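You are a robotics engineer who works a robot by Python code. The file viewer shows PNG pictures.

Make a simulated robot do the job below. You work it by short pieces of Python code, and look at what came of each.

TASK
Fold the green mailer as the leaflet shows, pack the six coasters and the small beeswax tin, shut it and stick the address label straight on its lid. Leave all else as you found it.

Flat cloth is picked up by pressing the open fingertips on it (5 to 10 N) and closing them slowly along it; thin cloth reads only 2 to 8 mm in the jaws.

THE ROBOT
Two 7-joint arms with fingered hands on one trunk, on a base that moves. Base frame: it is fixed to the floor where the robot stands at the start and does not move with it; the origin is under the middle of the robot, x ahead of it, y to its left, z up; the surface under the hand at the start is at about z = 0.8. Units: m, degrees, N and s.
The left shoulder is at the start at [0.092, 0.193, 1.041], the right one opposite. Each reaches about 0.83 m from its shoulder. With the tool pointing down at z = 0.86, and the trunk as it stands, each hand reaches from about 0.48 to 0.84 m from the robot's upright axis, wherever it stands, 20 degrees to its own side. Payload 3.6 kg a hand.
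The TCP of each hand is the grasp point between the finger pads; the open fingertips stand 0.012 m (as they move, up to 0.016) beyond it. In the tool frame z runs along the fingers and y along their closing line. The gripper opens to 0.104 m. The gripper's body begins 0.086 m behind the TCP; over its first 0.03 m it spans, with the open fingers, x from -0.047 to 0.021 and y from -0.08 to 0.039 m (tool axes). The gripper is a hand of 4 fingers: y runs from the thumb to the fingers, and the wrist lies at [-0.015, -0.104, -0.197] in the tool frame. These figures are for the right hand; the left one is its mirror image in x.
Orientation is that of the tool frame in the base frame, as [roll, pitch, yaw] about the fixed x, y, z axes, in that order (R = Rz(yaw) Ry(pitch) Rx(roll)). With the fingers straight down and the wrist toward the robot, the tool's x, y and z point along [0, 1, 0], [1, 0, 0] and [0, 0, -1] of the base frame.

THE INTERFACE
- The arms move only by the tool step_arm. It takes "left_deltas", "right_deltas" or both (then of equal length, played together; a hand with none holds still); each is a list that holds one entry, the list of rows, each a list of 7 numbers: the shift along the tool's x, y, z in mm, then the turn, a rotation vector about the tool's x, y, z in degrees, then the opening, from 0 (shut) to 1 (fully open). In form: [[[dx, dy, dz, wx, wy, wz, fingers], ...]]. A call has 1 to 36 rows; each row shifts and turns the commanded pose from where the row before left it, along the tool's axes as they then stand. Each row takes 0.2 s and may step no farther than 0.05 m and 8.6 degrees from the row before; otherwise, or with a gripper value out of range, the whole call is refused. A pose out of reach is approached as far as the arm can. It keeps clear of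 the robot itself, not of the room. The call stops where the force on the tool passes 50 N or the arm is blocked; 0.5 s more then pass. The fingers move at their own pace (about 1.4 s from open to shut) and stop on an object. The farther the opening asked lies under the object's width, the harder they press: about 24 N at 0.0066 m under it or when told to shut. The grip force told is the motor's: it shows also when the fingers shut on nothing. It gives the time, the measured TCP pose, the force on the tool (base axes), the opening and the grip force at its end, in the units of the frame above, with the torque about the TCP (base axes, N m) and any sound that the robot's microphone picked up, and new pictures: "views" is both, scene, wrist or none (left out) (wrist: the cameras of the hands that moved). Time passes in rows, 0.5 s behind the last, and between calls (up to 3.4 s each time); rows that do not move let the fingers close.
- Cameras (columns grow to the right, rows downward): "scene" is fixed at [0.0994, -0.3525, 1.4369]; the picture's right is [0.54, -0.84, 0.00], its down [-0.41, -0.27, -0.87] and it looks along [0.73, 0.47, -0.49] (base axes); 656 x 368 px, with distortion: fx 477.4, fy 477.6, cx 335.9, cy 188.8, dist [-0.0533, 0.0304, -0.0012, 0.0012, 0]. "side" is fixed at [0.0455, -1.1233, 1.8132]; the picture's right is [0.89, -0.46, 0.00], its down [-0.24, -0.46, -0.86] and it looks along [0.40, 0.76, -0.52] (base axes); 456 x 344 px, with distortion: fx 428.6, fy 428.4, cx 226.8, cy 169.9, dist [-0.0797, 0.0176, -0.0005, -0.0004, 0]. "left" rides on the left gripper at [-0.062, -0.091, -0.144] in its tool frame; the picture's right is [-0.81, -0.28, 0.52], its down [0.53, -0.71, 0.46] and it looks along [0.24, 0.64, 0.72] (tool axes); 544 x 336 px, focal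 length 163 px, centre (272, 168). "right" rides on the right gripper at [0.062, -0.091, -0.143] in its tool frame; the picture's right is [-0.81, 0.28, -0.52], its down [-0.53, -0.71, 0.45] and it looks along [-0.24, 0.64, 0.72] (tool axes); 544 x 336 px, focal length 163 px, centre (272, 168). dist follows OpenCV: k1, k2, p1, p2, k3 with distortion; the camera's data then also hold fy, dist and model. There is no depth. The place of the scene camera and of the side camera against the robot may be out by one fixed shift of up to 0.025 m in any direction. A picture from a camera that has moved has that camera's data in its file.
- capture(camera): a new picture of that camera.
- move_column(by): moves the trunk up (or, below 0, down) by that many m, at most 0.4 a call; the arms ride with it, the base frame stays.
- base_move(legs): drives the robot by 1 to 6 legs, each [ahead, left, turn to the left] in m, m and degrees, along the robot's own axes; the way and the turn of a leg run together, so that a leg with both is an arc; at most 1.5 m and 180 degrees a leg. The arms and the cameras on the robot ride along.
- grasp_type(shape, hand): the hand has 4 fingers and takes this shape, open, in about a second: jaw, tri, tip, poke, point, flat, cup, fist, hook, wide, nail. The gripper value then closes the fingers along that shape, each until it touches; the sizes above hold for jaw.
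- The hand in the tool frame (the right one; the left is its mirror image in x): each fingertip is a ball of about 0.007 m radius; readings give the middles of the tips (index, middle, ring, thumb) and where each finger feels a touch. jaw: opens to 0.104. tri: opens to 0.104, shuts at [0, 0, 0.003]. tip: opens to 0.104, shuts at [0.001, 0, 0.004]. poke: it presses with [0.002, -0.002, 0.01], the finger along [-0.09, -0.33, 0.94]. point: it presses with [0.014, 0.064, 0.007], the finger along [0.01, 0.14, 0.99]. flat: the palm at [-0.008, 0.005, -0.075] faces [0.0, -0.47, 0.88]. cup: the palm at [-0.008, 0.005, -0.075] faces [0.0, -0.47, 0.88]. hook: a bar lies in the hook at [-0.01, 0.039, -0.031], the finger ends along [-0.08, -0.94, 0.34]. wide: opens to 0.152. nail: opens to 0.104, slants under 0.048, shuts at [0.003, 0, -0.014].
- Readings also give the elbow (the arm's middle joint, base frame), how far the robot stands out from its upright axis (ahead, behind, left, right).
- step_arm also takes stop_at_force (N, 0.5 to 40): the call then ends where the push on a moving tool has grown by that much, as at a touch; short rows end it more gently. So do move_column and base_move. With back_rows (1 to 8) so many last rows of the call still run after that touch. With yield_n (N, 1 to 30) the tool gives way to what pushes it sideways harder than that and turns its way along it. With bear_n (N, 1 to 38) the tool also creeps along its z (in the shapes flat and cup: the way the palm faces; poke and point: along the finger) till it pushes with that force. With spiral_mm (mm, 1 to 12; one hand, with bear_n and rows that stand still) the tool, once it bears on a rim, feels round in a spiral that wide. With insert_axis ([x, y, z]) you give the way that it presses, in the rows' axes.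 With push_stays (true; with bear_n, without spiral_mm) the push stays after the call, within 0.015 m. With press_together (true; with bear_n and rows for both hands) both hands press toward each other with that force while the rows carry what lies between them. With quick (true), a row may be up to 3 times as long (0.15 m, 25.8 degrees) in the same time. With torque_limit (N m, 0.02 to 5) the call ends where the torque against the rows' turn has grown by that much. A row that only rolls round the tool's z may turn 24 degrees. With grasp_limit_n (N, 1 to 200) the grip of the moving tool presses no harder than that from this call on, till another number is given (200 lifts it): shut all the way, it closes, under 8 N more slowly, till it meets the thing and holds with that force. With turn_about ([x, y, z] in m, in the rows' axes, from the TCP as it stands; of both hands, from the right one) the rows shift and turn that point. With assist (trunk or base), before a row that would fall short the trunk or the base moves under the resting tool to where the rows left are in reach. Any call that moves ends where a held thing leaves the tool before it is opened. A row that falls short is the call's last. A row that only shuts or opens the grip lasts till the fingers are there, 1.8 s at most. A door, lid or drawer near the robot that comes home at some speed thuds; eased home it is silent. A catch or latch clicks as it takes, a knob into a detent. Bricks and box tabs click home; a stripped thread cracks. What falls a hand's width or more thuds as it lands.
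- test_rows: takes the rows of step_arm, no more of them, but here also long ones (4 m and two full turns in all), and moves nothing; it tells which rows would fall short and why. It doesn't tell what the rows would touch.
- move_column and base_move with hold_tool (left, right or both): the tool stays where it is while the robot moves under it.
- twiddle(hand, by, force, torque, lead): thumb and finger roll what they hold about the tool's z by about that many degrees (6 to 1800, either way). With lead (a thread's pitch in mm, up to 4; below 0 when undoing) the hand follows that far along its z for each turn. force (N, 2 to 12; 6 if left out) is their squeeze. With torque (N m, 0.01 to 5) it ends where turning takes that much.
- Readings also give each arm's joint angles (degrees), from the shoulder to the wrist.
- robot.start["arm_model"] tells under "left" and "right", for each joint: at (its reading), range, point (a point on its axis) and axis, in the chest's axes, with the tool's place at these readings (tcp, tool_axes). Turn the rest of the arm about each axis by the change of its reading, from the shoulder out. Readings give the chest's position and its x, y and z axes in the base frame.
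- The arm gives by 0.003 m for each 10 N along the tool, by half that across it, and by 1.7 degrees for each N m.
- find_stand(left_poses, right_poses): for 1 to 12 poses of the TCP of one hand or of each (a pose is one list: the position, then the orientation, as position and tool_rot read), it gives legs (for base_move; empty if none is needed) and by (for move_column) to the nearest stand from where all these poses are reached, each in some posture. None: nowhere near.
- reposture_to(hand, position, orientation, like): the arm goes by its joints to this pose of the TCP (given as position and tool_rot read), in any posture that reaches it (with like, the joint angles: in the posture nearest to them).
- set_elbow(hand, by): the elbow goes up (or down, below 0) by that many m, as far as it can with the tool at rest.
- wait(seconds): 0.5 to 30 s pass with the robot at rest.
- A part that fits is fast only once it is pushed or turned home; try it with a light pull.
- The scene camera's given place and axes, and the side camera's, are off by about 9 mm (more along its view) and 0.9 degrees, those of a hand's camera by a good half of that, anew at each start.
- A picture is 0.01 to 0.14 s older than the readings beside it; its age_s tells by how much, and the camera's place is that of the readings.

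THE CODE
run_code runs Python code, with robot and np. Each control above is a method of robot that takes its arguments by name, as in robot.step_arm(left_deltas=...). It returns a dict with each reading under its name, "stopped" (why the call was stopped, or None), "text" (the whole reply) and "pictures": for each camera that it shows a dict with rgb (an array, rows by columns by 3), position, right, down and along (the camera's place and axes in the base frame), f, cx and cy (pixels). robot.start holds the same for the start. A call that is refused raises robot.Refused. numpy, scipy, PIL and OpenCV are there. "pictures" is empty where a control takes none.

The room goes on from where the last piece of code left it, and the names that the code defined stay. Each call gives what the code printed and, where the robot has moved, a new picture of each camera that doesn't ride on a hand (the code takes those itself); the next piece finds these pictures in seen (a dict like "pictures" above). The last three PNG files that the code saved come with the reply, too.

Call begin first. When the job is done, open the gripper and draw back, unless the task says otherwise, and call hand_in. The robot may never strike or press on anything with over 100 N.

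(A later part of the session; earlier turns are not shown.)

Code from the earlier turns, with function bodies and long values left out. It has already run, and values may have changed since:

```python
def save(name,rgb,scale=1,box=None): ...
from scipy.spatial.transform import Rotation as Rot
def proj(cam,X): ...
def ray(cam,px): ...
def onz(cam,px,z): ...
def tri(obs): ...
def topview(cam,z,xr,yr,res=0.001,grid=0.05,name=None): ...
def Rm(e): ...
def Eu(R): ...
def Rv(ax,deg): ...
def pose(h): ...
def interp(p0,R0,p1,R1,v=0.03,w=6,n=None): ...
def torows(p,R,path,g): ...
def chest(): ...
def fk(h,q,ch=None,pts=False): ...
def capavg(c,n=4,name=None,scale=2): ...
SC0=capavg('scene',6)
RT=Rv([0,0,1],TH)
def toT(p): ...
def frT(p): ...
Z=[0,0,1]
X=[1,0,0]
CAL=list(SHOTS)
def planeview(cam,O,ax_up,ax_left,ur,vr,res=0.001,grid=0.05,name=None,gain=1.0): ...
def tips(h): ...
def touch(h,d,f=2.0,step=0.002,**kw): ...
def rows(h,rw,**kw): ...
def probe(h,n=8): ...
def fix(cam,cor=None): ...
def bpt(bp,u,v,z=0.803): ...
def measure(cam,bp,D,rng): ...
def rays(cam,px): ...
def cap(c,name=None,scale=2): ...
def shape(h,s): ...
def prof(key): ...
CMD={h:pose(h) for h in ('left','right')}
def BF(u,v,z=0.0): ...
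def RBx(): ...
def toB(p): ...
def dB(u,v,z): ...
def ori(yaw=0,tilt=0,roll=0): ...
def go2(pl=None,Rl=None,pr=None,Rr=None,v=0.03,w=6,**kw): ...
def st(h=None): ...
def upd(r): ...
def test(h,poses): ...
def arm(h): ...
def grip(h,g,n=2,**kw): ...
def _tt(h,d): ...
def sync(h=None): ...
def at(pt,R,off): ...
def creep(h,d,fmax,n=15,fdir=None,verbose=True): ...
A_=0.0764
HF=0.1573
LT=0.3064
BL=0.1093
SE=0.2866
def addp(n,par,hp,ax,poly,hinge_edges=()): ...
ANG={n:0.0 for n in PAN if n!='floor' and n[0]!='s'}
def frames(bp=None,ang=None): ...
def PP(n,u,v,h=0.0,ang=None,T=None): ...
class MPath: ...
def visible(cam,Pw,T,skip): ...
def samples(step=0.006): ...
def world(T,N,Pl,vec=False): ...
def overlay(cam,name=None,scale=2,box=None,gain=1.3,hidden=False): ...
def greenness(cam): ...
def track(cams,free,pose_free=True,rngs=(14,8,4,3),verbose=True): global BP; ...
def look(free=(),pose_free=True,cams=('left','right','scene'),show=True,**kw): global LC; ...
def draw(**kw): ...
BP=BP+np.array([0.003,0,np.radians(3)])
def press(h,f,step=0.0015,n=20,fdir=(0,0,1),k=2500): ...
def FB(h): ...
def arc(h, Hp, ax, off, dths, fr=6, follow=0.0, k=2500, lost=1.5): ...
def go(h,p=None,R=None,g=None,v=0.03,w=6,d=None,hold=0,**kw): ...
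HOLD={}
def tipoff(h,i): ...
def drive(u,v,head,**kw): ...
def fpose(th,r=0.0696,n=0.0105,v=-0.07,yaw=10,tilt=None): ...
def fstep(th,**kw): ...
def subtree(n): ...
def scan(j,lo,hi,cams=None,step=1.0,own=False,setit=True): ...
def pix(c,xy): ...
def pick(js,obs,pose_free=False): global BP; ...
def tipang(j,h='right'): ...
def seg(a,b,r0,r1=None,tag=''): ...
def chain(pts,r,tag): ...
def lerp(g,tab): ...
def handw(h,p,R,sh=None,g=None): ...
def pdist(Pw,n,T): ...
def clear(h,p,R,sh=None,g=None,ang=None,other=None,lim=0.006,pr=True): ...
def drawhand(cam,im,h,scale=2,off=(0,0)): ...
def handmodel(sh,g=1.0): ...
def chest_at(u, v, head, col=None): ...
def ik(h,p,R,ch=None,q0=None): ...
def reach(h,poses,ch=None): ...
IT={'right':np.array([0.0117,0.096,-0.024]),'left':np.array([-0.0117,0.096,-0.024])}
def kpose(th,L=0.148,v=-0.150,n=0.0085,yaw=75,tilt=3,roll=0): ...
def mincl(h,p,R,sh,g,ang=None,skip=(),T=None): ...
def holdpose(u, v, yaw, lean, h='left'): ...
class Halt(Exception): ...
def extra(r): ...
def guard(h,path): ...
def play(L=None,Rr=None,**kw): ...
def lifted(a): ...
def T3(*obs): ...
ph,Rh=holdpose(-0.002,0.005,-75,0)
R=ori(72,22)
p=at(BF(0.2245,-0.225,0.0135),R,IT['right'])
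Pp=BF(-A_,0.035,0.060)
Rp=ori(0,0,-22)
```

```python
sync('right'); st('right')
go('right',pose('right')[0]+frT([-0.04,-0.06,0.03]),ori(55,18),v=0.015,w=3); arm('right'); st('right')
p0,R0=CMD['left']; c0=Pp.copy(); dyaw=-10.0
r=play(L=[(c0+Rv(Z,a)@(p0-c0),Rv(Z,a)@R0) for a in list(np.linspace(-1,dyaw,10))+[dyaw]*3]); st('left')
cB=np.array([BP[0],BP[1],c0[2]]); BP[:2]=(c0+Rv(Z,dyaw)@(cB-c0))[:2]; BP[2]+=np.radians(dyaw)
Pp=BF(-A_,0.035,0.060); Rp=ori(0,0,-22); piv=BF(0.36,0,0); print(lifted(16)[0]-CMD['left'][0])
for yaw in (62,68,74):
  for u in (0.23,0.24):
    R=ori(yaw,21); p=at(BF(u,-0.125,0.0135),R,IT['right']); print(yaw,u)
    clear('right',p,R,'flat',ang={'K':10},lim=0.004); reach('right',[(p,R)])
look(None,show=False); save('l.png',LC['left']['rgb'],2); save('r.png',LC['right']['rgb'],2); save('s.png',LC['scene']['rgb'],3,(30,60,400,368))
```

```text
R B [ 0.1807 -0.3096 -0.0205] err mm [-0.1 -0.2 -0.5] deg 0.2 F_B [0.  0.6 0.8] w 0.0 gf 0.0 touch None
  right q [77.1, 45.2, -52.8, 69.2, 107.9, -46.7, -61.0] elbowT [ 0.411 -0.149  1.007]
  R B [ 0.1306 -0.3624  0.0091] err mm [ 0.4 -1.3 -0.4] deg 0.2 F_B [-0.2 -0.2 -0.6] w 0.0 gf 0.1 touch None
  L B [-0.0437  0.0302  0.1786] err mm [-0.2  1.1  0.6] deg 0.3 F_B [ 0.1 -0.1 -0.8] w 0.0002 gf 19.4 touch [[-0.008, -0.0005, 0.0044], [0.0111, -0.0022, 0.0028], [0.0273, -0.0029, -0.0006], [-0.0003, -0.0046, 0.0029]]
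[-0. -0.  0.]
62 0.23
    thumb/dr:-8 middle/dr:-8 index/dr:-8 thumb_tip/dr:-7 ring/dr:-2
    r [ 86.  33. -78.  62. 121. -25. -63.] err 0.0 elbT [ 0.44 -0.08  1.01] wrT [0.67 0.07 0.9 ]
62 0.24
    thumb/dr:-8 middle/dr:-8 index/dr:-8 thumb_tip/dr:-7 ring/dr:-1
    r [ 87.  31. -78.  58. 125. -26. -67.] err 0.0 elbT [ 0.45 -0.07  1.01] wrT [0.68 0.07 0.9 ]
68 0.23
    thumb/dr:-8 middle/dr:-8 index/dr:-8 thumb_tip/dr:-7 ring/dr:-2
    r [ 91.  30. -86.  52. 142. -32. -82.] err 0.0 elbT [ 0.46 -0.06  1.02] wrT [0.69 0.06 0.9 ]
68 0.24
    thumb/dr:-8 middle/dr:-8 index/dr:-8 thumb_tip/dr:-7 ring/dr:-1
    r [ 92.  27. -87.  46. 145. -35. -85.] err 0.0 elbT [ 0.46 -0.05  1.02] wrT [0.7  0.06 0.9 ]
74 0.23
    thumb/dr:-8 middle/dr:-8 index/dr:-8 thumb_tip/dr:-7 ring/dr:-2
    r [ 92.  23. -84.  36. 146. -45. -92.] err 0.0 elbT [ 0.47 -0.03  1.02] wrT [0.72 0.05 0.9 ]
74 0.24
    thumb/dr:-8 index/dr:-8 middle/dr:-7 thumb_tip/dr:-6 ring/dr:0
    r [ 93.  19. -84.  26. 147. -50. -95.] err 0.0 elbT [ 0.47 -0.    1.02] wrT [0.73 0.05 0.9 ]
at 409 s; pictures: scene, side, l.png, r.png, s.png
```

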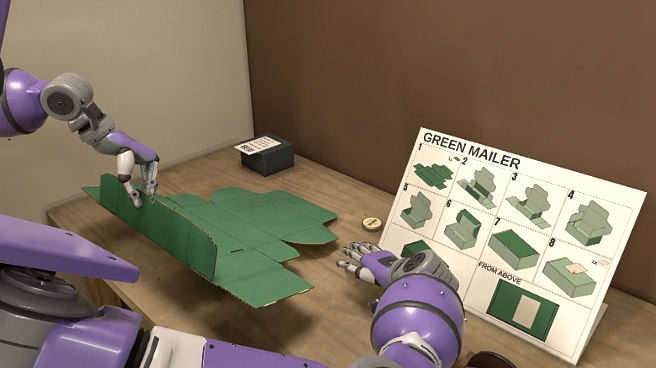

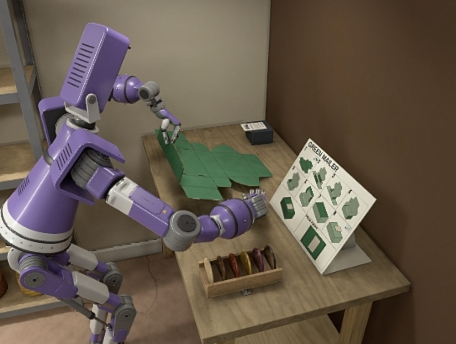

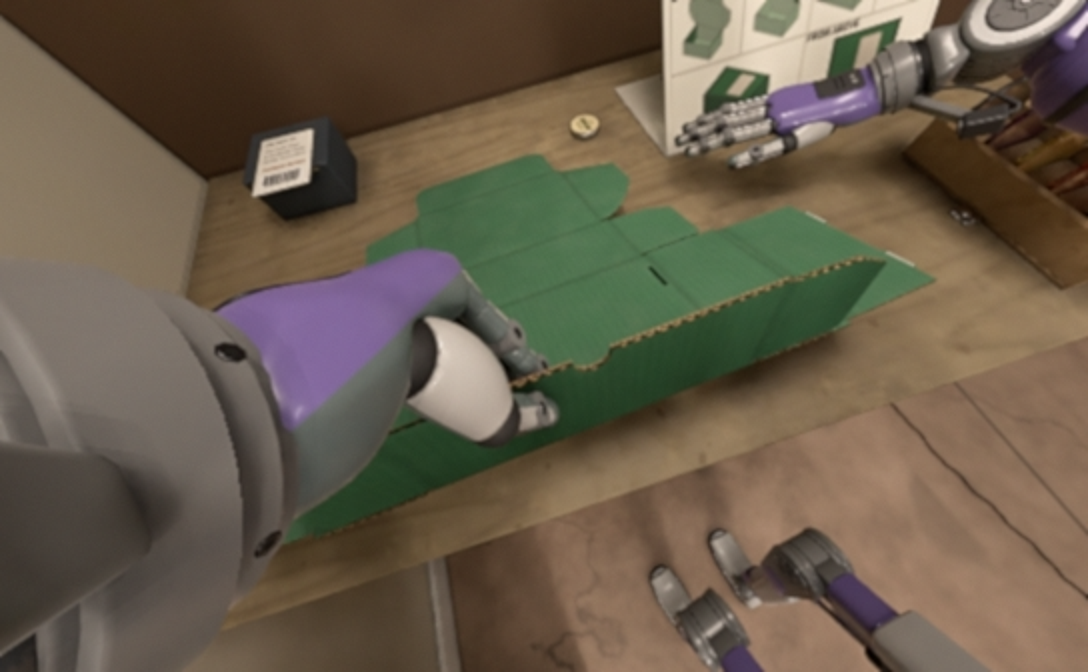

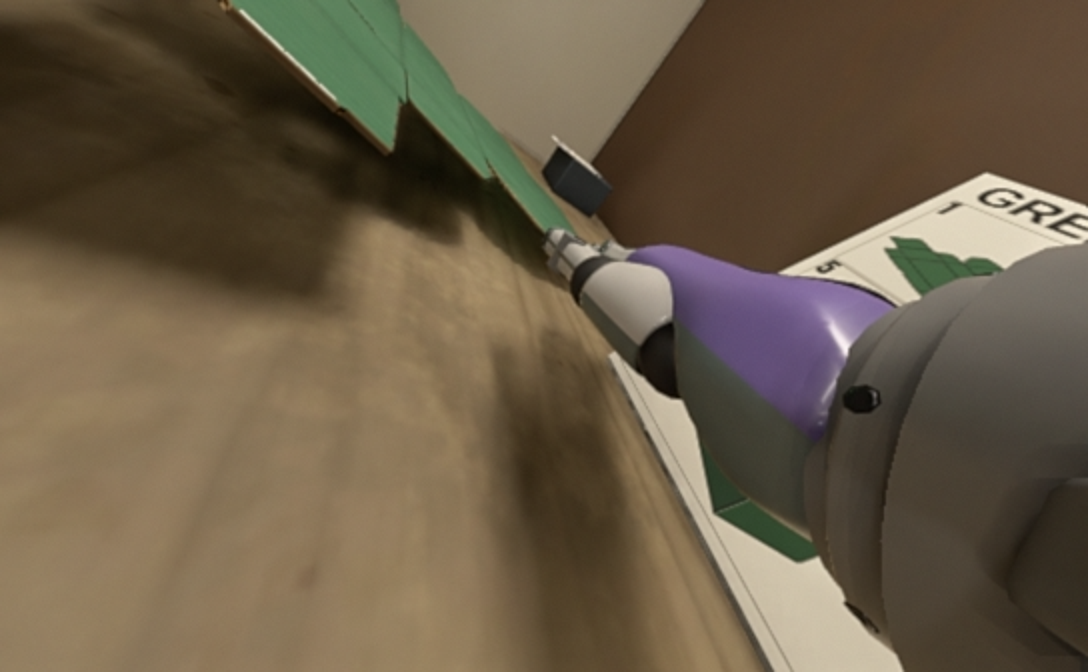

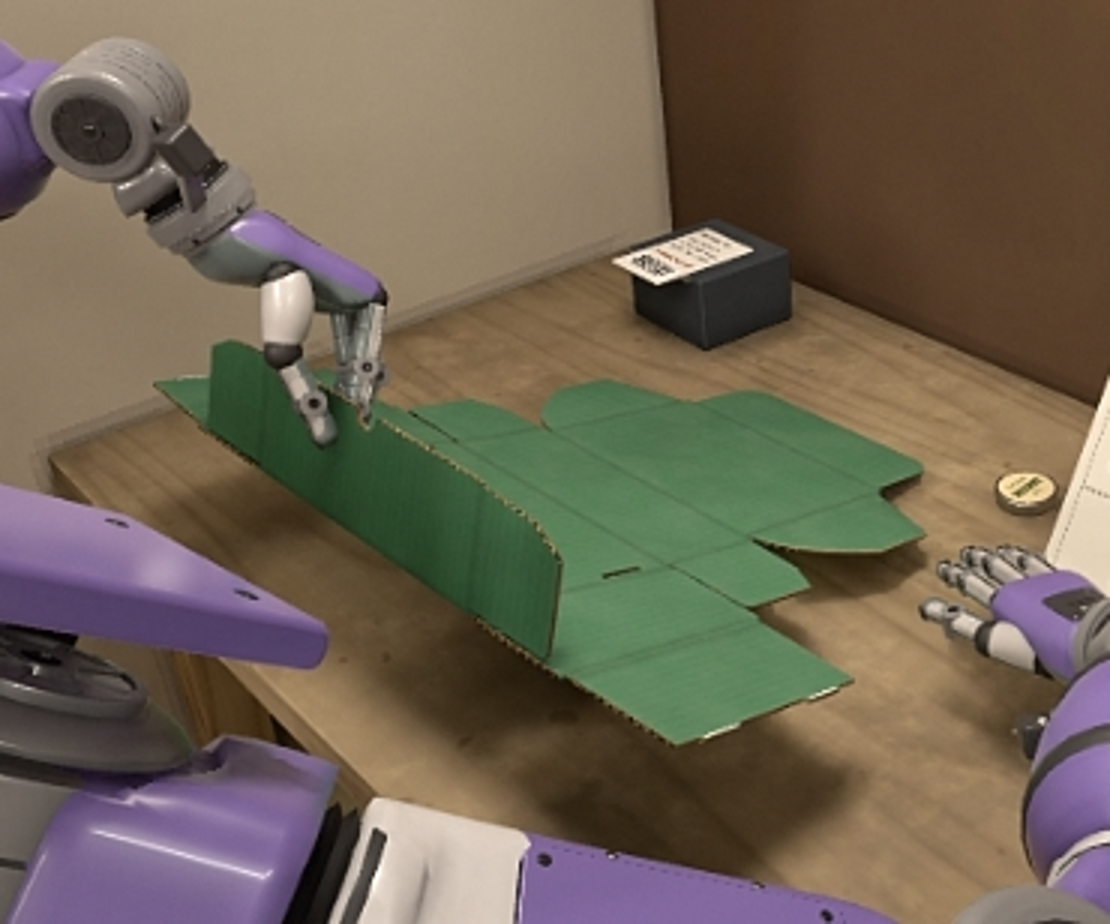

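```python
print('flap corner',T3(('scene',(922,538)),('left',(616,165))), 'notch',T3(('scene',(755,541)),('left',(602,221))))
c1=fix(CAL[3]); c2=fix(CAL[1]); c3=fix(CAL[11]); c4=fix(CAL[8])
for z,n in ((0.8,'a'),(0.85,'b')):
    save(n+'.png',np.hstack([planeview(c,[0,0,z],RT[:,0],RT[:,1],(0.40,0.78),(-0.27,-0.04),res=0.0006,grid=0.05,gain=1.3) for c in (c1,c2,c3,c4)]))
sd=cap('side'); save('c.png',sd['rgb'],7,(180,180,310,310))
```

```text
flap corner (array([ 0.2747, -0.1647,  0.0268]), [0.47, 0.4]) notch (array([ 0.1707, -0.0999,  0.0471]), [0.53, 0.48])
at 409 s; pictures: a.png, b.png, c.png
```

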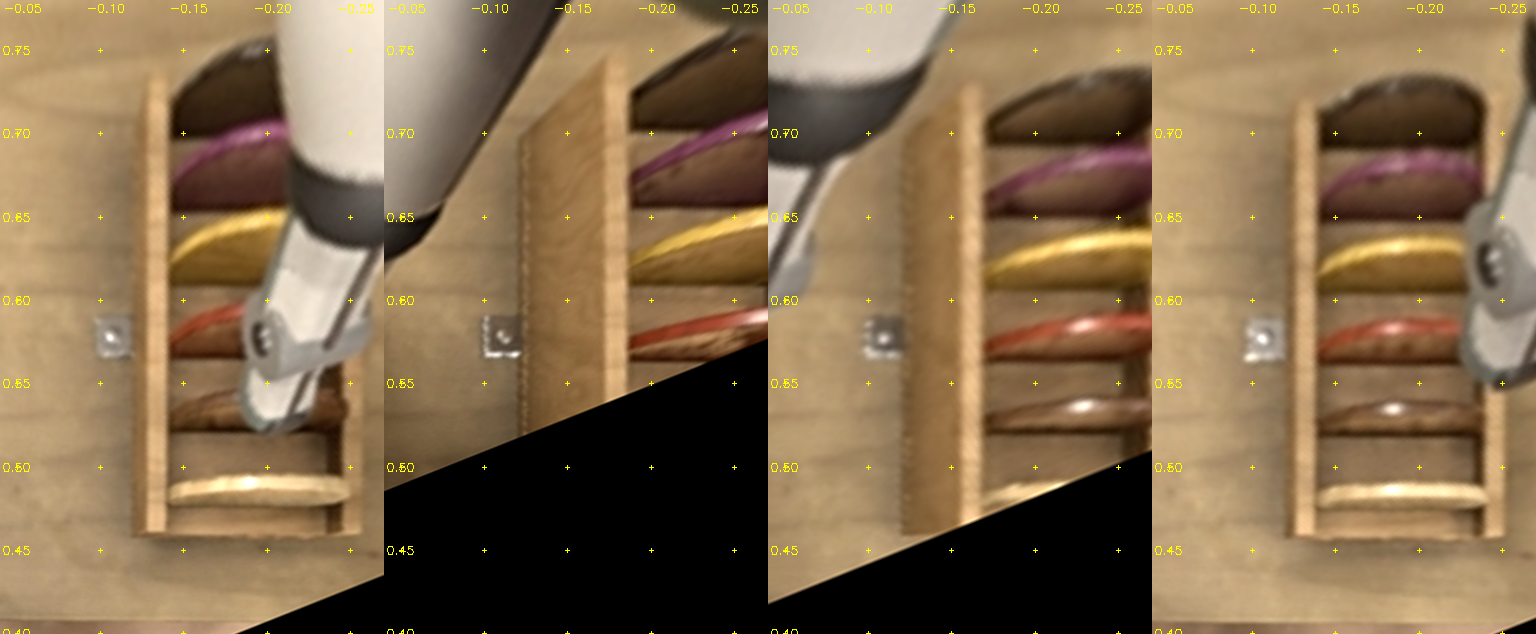

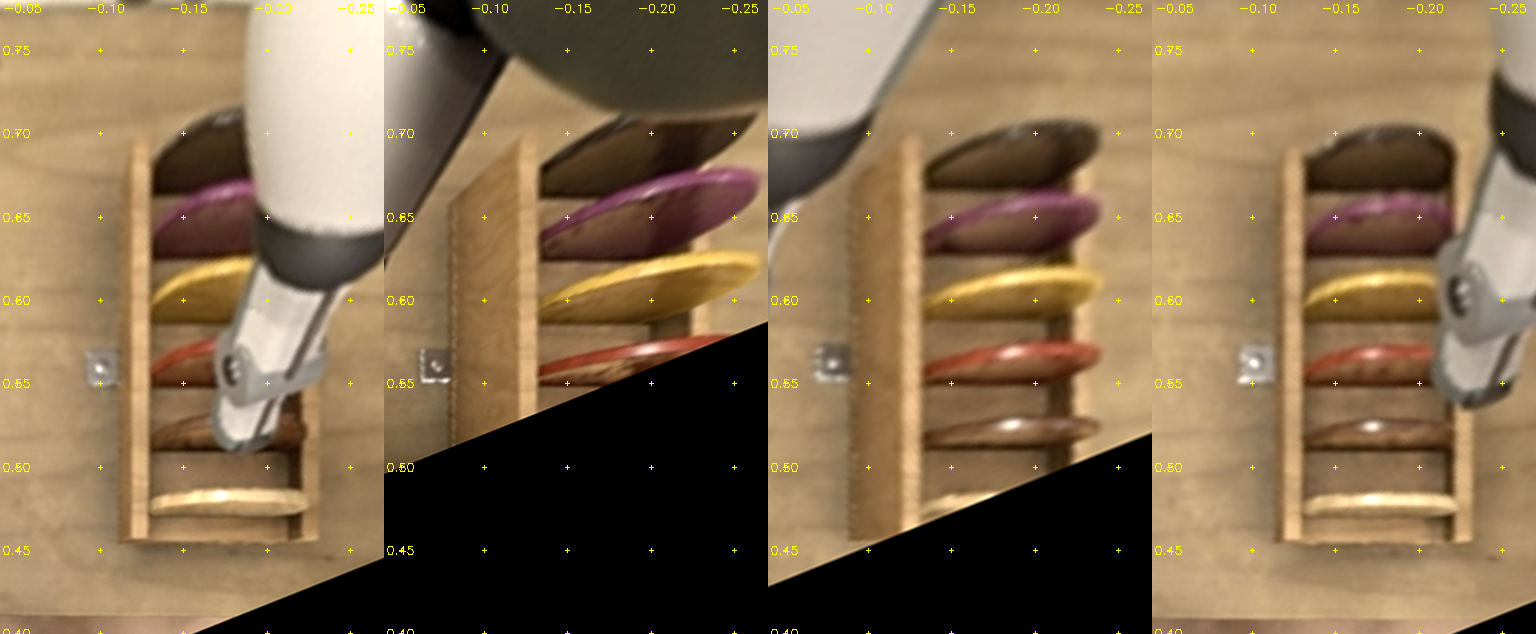

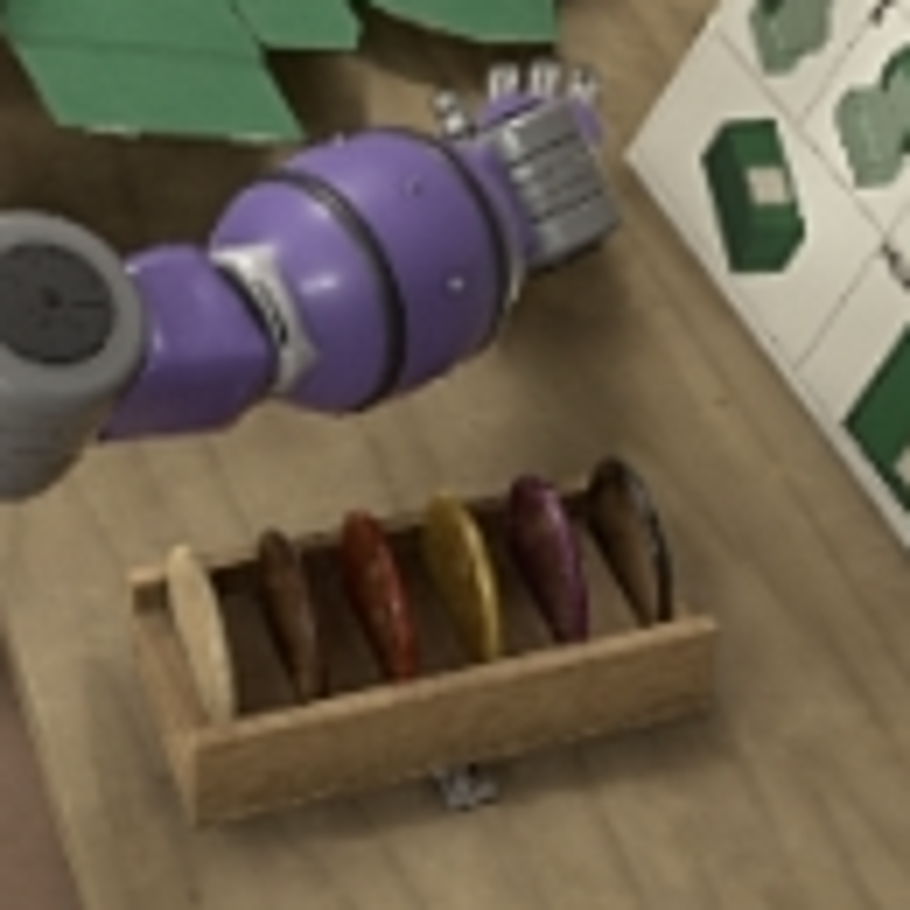

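```python
LFa=toT(tri([(fix(SC0),(419,127)),(fix(CAL[3]),(264,10.5))])[0]); print('leaflet top left',LFa)
def boxd(Q,lo,hi): return np.linalg.norm(np.maximum(np.maximum(np.array(lo)-Q,Q-np.array(hi)),0),axis=1)
def envclear(h,p,R,o,sh=None,g=None):
    Pw,r,t=handw(h,p,R,sh,g); s=np.linspace(0,1,9)[:,None]; fa=o[3]+(o[5]-o[3])*s; rr=np.interp(s[:,0],[0,0.25,0.45,0.7,1],[0.06,0.045,0.062,0.066,0.05])
    Q=toT(np.vstack([Pw,fa])); r=np.concatenate([r,rr]); out={}
    out['rack']=(boxd(Q,[0.455,-0.232,0.8],[0.70,-0.118,0.903])-r).min()
    a=np.array([0.835,0.8]); e=np.array([LFa[0],LFa[2]])-a; q=Q[:,[0,2]]-a; k=np.clip(q@e/(e@e),0,1)
    out['leaflet']=(np.hypot(np.linalg.norm(q-k[:,None]*e,axis=1),np.maximum(np.maximum(Q[:,1]-0.205,-0.235-Q[:,1]),0))-r).min()
    out['block']=(boxd(Q,[0.885,0.63,0.8],[1.02,0.76,0.875])-r).min()
    out['wall']=min((0.925-Q[:,1]-r).min(),(1.085-Q[:,0]-r).min())
    return out
ALLOW=set()
_guard=guard
def guard(h,path):
    _guard(h,path); p0=CMD[h][0]
    if max(np.linalg.norm(q[0]-p0) for q in path)<0.02 and np.degrees(Rot.from_matrix(CMD[h][1].T@path[-1][1]).magnitude())<6: return
    q=None
    for k in sorted({len(path)//2,len(path)-1}):
        q,e,o=ik(h,path[k][0],path[k][1],None,q)
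        if e>6: raise Halt('%s out of reach by %.0f at row %d q %s'%(h,e,k,q.round(0)))
        for n,d in envclear(h,path[k][0],path[k][1],o).items():
            if d<0.012 and n not in ALLOW: raise Halt('%s arm near %s: %.3f'%(h,n,d))
c0=Pp.copy(); cB=np.array([BP[0],BP[1],c0[2]]); BPH=BP.copy(); BP[:2]=(c0+Rv(Z,2.3)@(cB-c0))[:2]; BP[2]+=np.radians(2.3)
R=ori(62,21)
go('right',at(BF(0.228,-0.215,0.035),R,IT['right']),R,v=0.015,w=3)
go('right',at(BF(0.228,-0.215,0.0125),R,IT['right']),R,v=0.006,hold=2); st('right'); print(toB(tips('right'))); arm('right')
go('right',at(BF(0.228,-0.17,0.0125),R,IT['right']),R,v=0.006,hold=2); st('right')
go('right',at(BF(0.228,-0.12,0.0125),R,IT['right']),R,v=0.006,hold=2); st('right')
look(None,show=False); save('l.png',LC['left']['rgb'],2); save('r.png',LC['right']['rgb'],2); save('s.png',LC['scene']['rgb'],3,(30,60,400,368))
```

```text
leaflet top left [0.959  0.174  1.0673]
  R B [ 0.2011 -0.2921 -0.045 ] err mm [ 0.8 -0.1 -0.7] deg 0.3 F_B [-0.2 -0.1 -0.1] w 0.0 gf 0.0 touch None
[[ 0.2281 -0.2151  0.0128]
 [ 0.2533 -0.2159  0.0117]
 [ 0.2676 -0.2347  0.0114]
 [ 0.1817 -0.2417  0.0187]]
  right q [75.6, 33.7, -51.2, 53.8, 111.8, -44.7, -73.8] elbowT [ 0.422 -0.094  0.981]
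  R B [ 0.2007 -0.2482 -0.0455] err mm [ 0.4 -1.2 -1.2] deg 0.2 F_B [ 0.1 -0.1 -0.1] w 0.0 gf 0.0 touch None
  R B [ 0.2002 -0.1963 -0.0445] err mm [-0.1  0.7 -0.2] deg 0.2 F_B [-0.2 -0.1 -0.5] w 0.0 gf 0.0 touch None
at 416 s; pictures: scene, side, l.png, r.png, s.png
```

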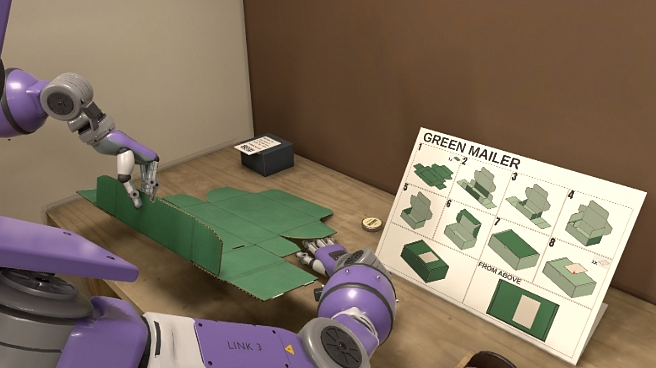

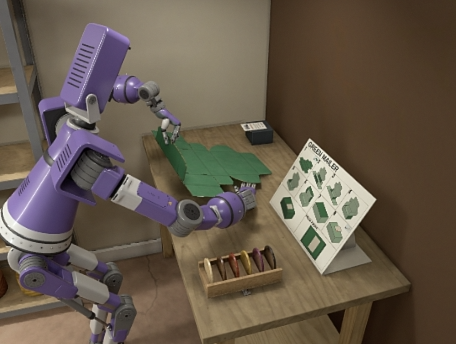

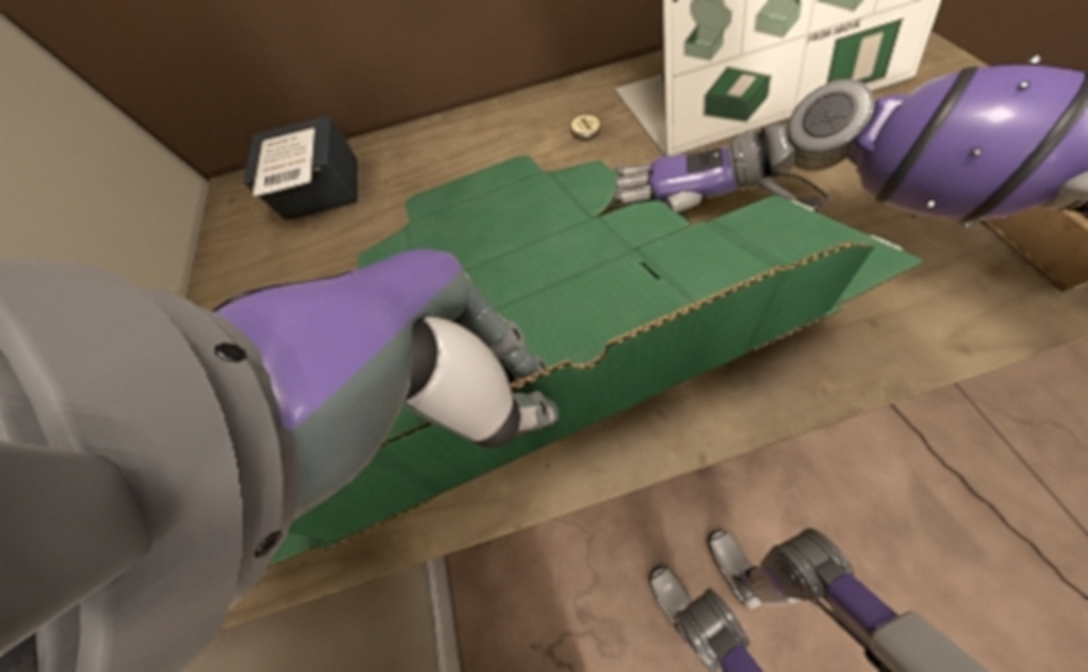

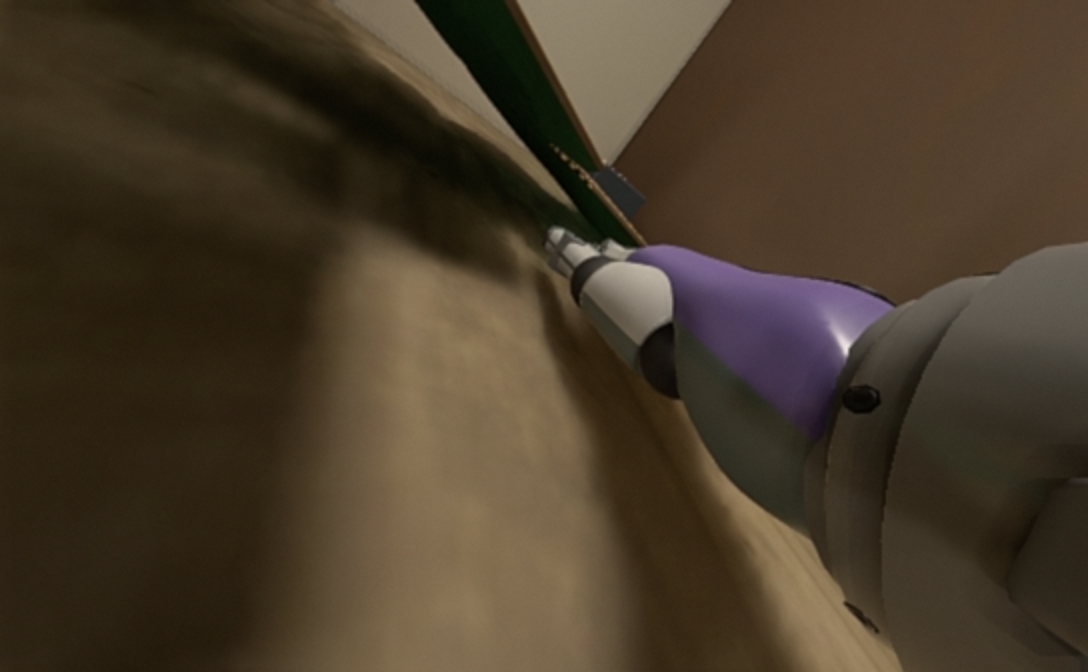

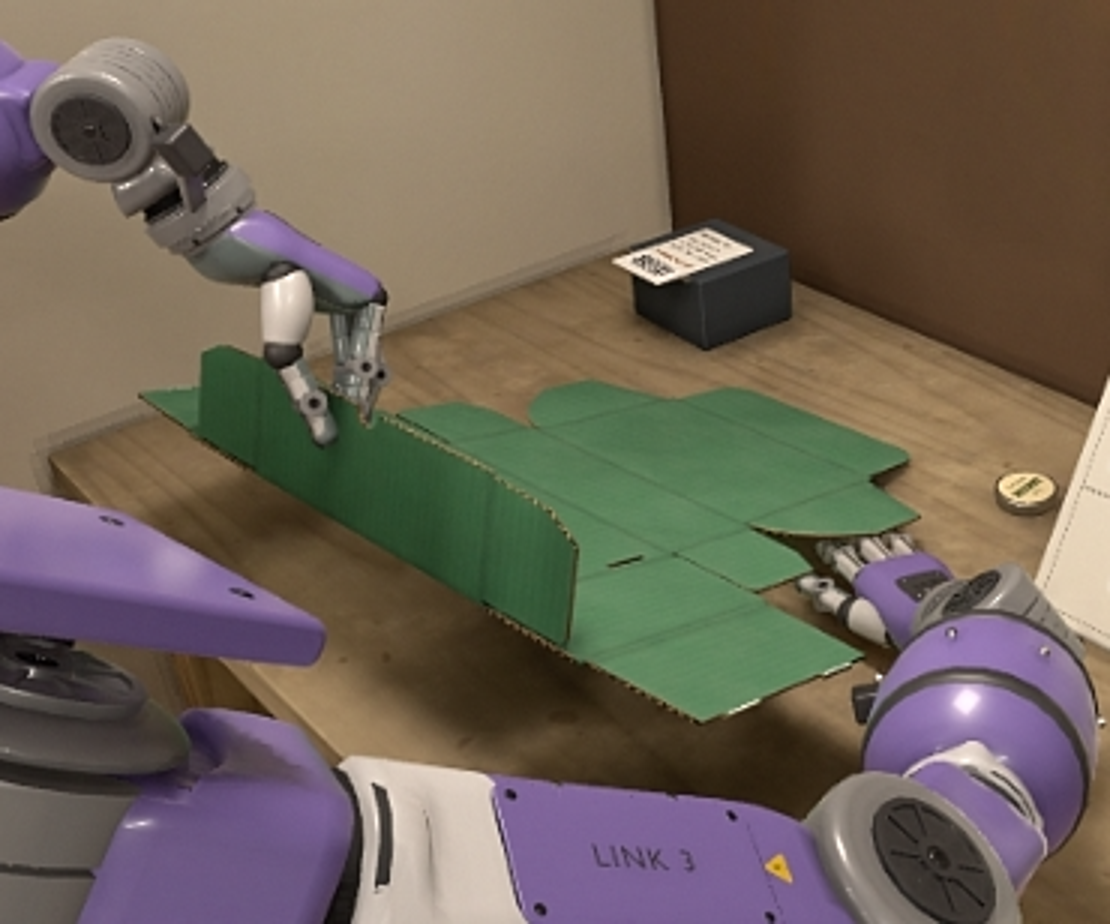

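```python
cn,e=T3(('scene',(863,658)),('left',(778,196))); print('inner far corner',cn,e)
print('flap corner',T3(('scene',(918,518)),('left',(604,161))),'notch',T3(('scene',(750,525)),('left',(592,216))))
Pw,r,t=handw('right',*pose('right')); print(toB(Pw[t=='cam'][[-1,-2,0]]))
cw=BF(*cn)
for yaw,roll,u in ((62,0,0.228),(68,0,0.235),(68,-20,0.235),(68,20,0.235),(66,-30,0.235),(72,0,0.235)):
    R=ori(yaw,21)@Rv([0,0.88,0.47],roll); p=at(BF(u,-0.115,0.0125),R,IT['right'])
    Pw,r,t=handw('right',p,R); m=t=='cam'
    print(yaw,roll,'cam',toB(Pw[m][-1]),'horiz gap',(np.linalg.norm((Pw-cw)[:,:2],axis=1)-r)[m].min().round(3),'low',(Pw[:,2]-r-0.8).min().round(3)); reach('right',[(p,R)])
```

```text
inner far corner [ 0.0918 -0.2782  0.0781] [0.44, 0.38]
flap corner (array([ 0.2785, -0.1642,  0.031 ]), [0.81, 0.71]) notch (array([ 0.1719, -0.0987,  0.053 ]), [0.17, 0.16])
[[ 0.0648 -0.294   0.0623]
 [ 0.0761 -0.2939  0.0622]
 [ 0.1447 -0.3012  0.0709]]
62 0 cam [ 0.0645 -0.2898  0.062 ] horiz gap -0.0 low 0.004
    r [ 88.  29. -81.  55. 128. -27. -70.] err 0.0 elbT [ 0.45 -0.06  1.01] wrT [0.68 0.09 0.9 ]
68 0 cam [ 0.0907 -0.3059  0.062 ] horiz gap -0.0 low 0.004
    r [ 90.  21. -77.  38. 136. -41. -85.] err 0.0 elbT [ 0.46 -0.02  1.01] wrT [0.71 0.08 0.9 ]
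68 -20 cam [ 0.0866 -0.3073  0.0396] horiz gap 0.002 low 0.001
    r [ 89.  26. -79.  51. 130. -26. -94.] err 0.0 elbT [ 0.46 -0.05  1.01] wrT [0.69 0.09 0.91]
68 20 cam [ 0.1016 -0.3076  0.0819] horiz gap 0.003 low -0.01
    r [ 92.  11. -78.  15. 145. -58. -79.] err 1.8 elbT [0.47 0.04 1.02] wrT [0.73 0.07 0.89]
66 -30 cam [ 0.0806 -0.3038  0.0283] horiz gap -0.0 low -0.003
    r [ 83.  28. -68.  59. 105. -21. -85.] err 0.0 elbT [ 0.44 -0.06  0.99] wrT [0.68 0.09 0.91]
72 0 cam [ 0.1043 -0.3155  0.062 ] horiz gap 0.011 low 0.004
    r [ 93.  13. -80.  19. 144. -52. -96.] err 0.0 elbT [0.47 0.03 1.02] wrT [0.73 0.08 0.9 ]
at 416 s; pictures: none, as the robot has not moved
```

```python
R=ori(68,21); go('right',at(BF(0.24,-0.13,0.0125),R,IT['right']),R,v=0.006,w=2,hold=2); st('right'); arm('right')
def lifted2(a,yw=-3.0):
    BPk=BP.copy(); Q=Rv(Rv(Z,np.degrees(BPH[2]))@[0,1,0],a); p=piv+Q@(Pp-piv); Rr_=Q@Rp
    return Pp+Rv(Z,yw)@(p-Pp),Rv(Z,yw)@Rr_
print(lifted2(16,0)[0]-CMD['left'][0])
play(L=[lifted2(16,y) for y in (-1,-2,-3,-3)]+[lifted2(a) for a in np.linspace(15,7,9)]+[lifted2(7)]*3); st()
look(None,show=False); save('l.png',LC['left']['rgb'],2); save('r.png',LC['right']['rgb'],2); save('s.png',LC['scene']['rgb'],3,(30,60,400,368))
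```

```text
R B [ 0.2218 -0.2105 -0.046 ] err mm [ 1.3 -1.  -1.7] deg 0.1 F_B [-0.1 -0.5 -0.5] w 0.0 gf 0.0 touch None
  right q [84.0, 18.2, -52.0, 34.2, 111.3, -49.6, -81.8] elbowT [ 0.455 -0.009  0.989]
[-0. -0.  0.]
  L B [-0.065   0.0362  0.1126] err mm [ 0.9  2.2 -0.1] deg 0.2 F_B [ 0.4  0.4 -0.7] w 0.0002 gf 20.5 touch [[-0.006, -0.0002, 0.0031], [0.0101, -0.0026, 0.0034], [0.0265, -0.005, 0.0004], [-0.0002, -0.0047, 0.0017]]
  R B [ 0.2218 -0.2102 -0.046 ] err mm [ 1.4 -0.7 -1.7] deg 0.3 F_B [ 0.4 -0.2 -0.2] w 0.0 gf 0.1 touch [[0.0115, 0.0723, -0.059], None, None, None]
at 421 s; pictures: scene, side, l.png, r.png, s.png
```

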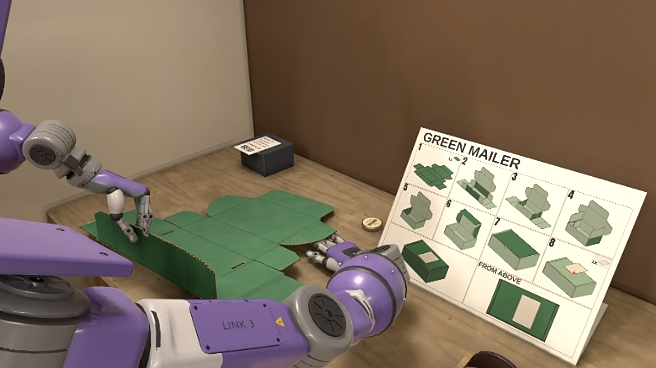

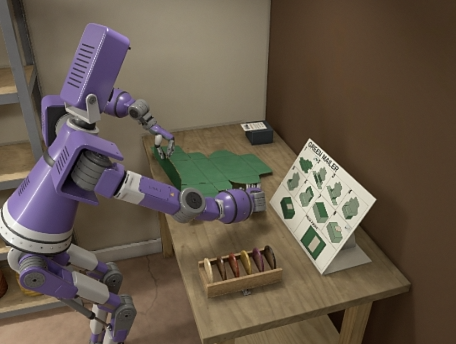

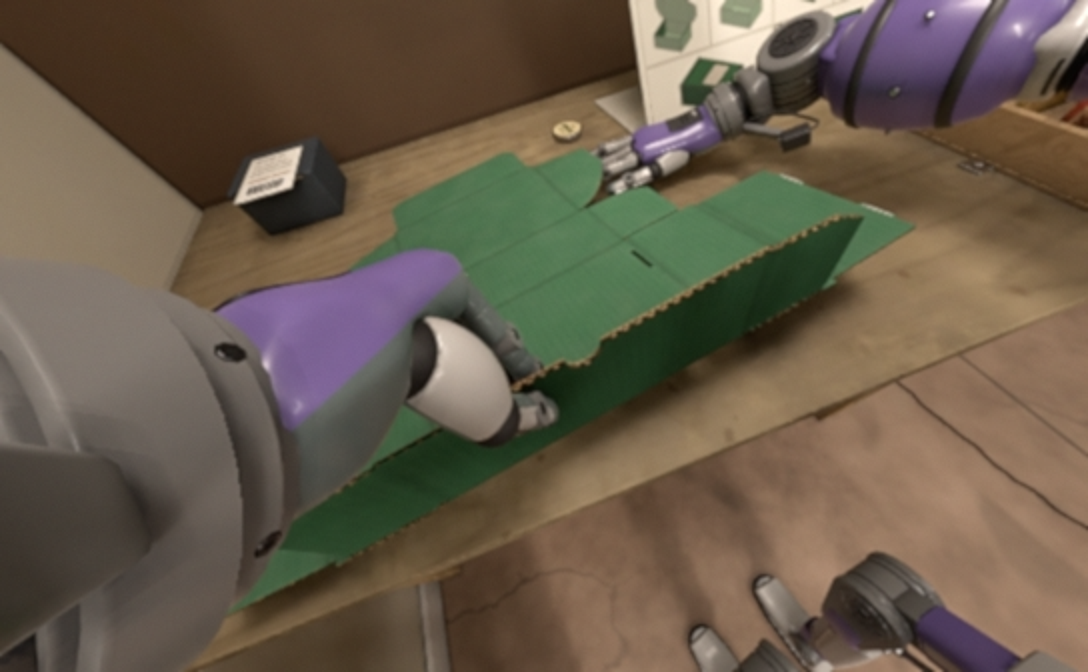

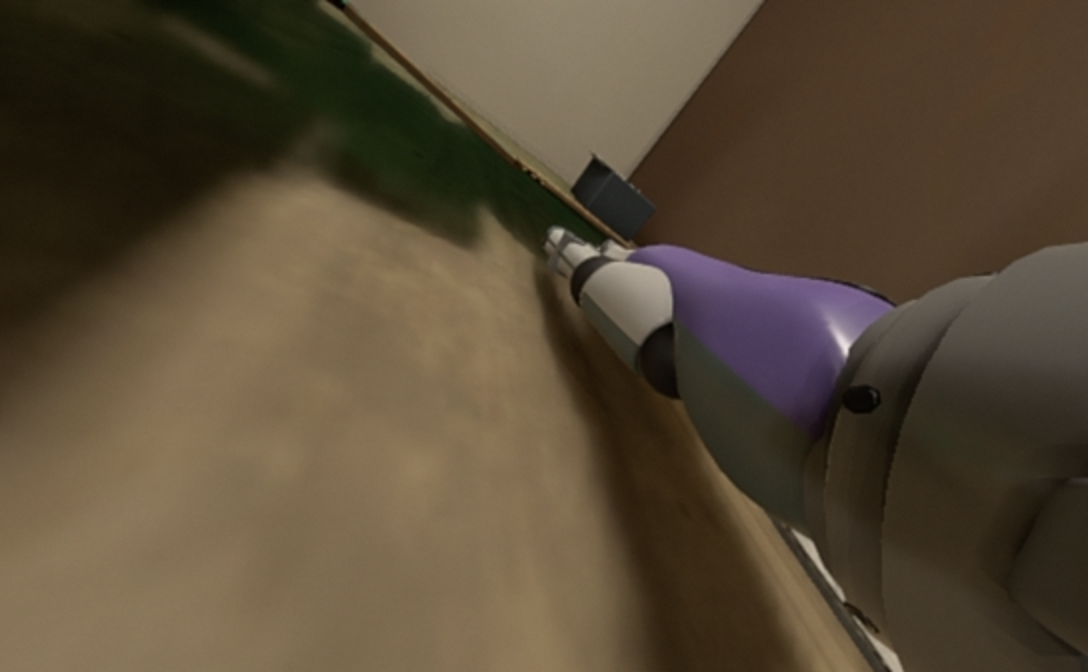

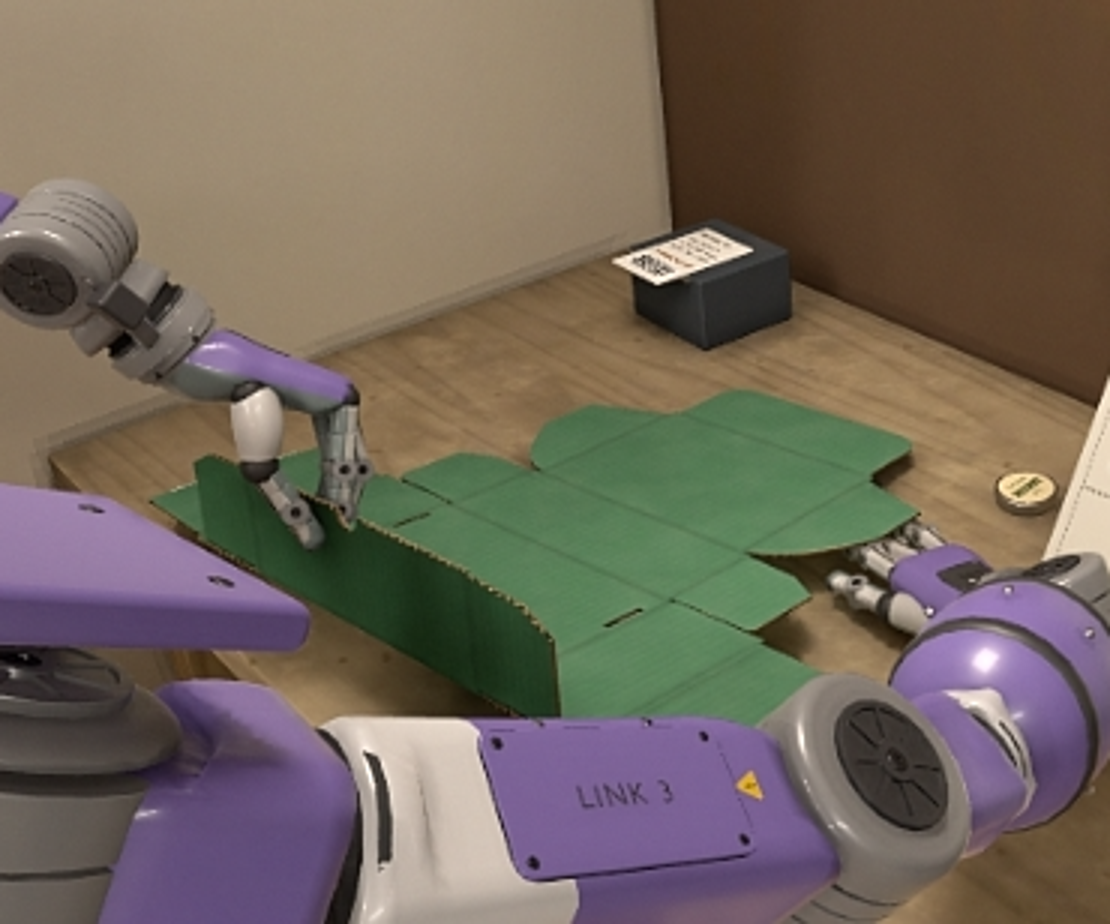

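```python
play(L=[lifted2(a) for a in np.linspace(6,1,8)]+[lifted2(1)]*3); st()
R=ori(66,24); go('right',at(BF(0.232,-0.108,0.0155),R,IT['right']),R,v=0.004,w=2,hold=2); st('right')
p,Rq=lifted2(0); go('left',p-[0,0,0.001],Rq@Rv(X,0),v=0.002,hold=3); st()
look(None,show=False); save('l.png',LC['left']['rgb'],2); save('r.png',LC['right']['rgb'],2); save('s.png',LC['scene']['rgb'],3,(30,60,400,368))
```

```text
L B [-0.0752  0.0368  0.0678] err mm [0.1 1.9 0.2] deg 0.3 F_B [ 0.1  0.2 -0.4] w 0.0002 gf 20.2 touch [[-0.0061, -0.0014, 0.0047], [0.0096, -0.0036, 0.0038], [0.0253, -0.0056, 0.0005], [0.0002, -0.0052, 0.0021]]
  R B [ 0.2218 -0.2102 -0.046 ] err mm [ 1.4 -0.7 -1.7] deg 0.3 F_B [-0.2  0.1 -0.3] w 0.0 gf 0.0 touch [[0.0117, 0.0742, -0.0562], None, None, None]
  R B [ 0.2118 -0.1852 -0.0451] err mm [ 0.8 -1.2  0.4] deg 0.2 F_B [ 0.2 -0.8 -0.9] w 0.0958 gf 0.1 touch [[0.0134, 0.0751, -0.0582], None, None, None]
  L B [-0.0773  0.0365  0.0601] err mm [-0.9  1.5  1.1] deg 0.5 F_B [ 0.2 -0.7  2.4] w 0.0002 gf 20.1 touch [[-0.0067, -0.001, 0.0051], [0.0101, -0.0033, 0.0021], [0.0257, -0.0067, -0.0003], [0.0002, -0.0053, 0.003]]
  R B [ 0.2118 -0.1854 -0.0451] err mm [ 0.9 -1.4  0.4] deg 0.2 F_B [-0.1 -0.1 -0.9] w 0.0958 gf 0.1 touch [[0.0116, 0.0752, -0.0566], None, None, None]
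at 428 s; pictures: scene, side, l.png, r.png, s.png
```

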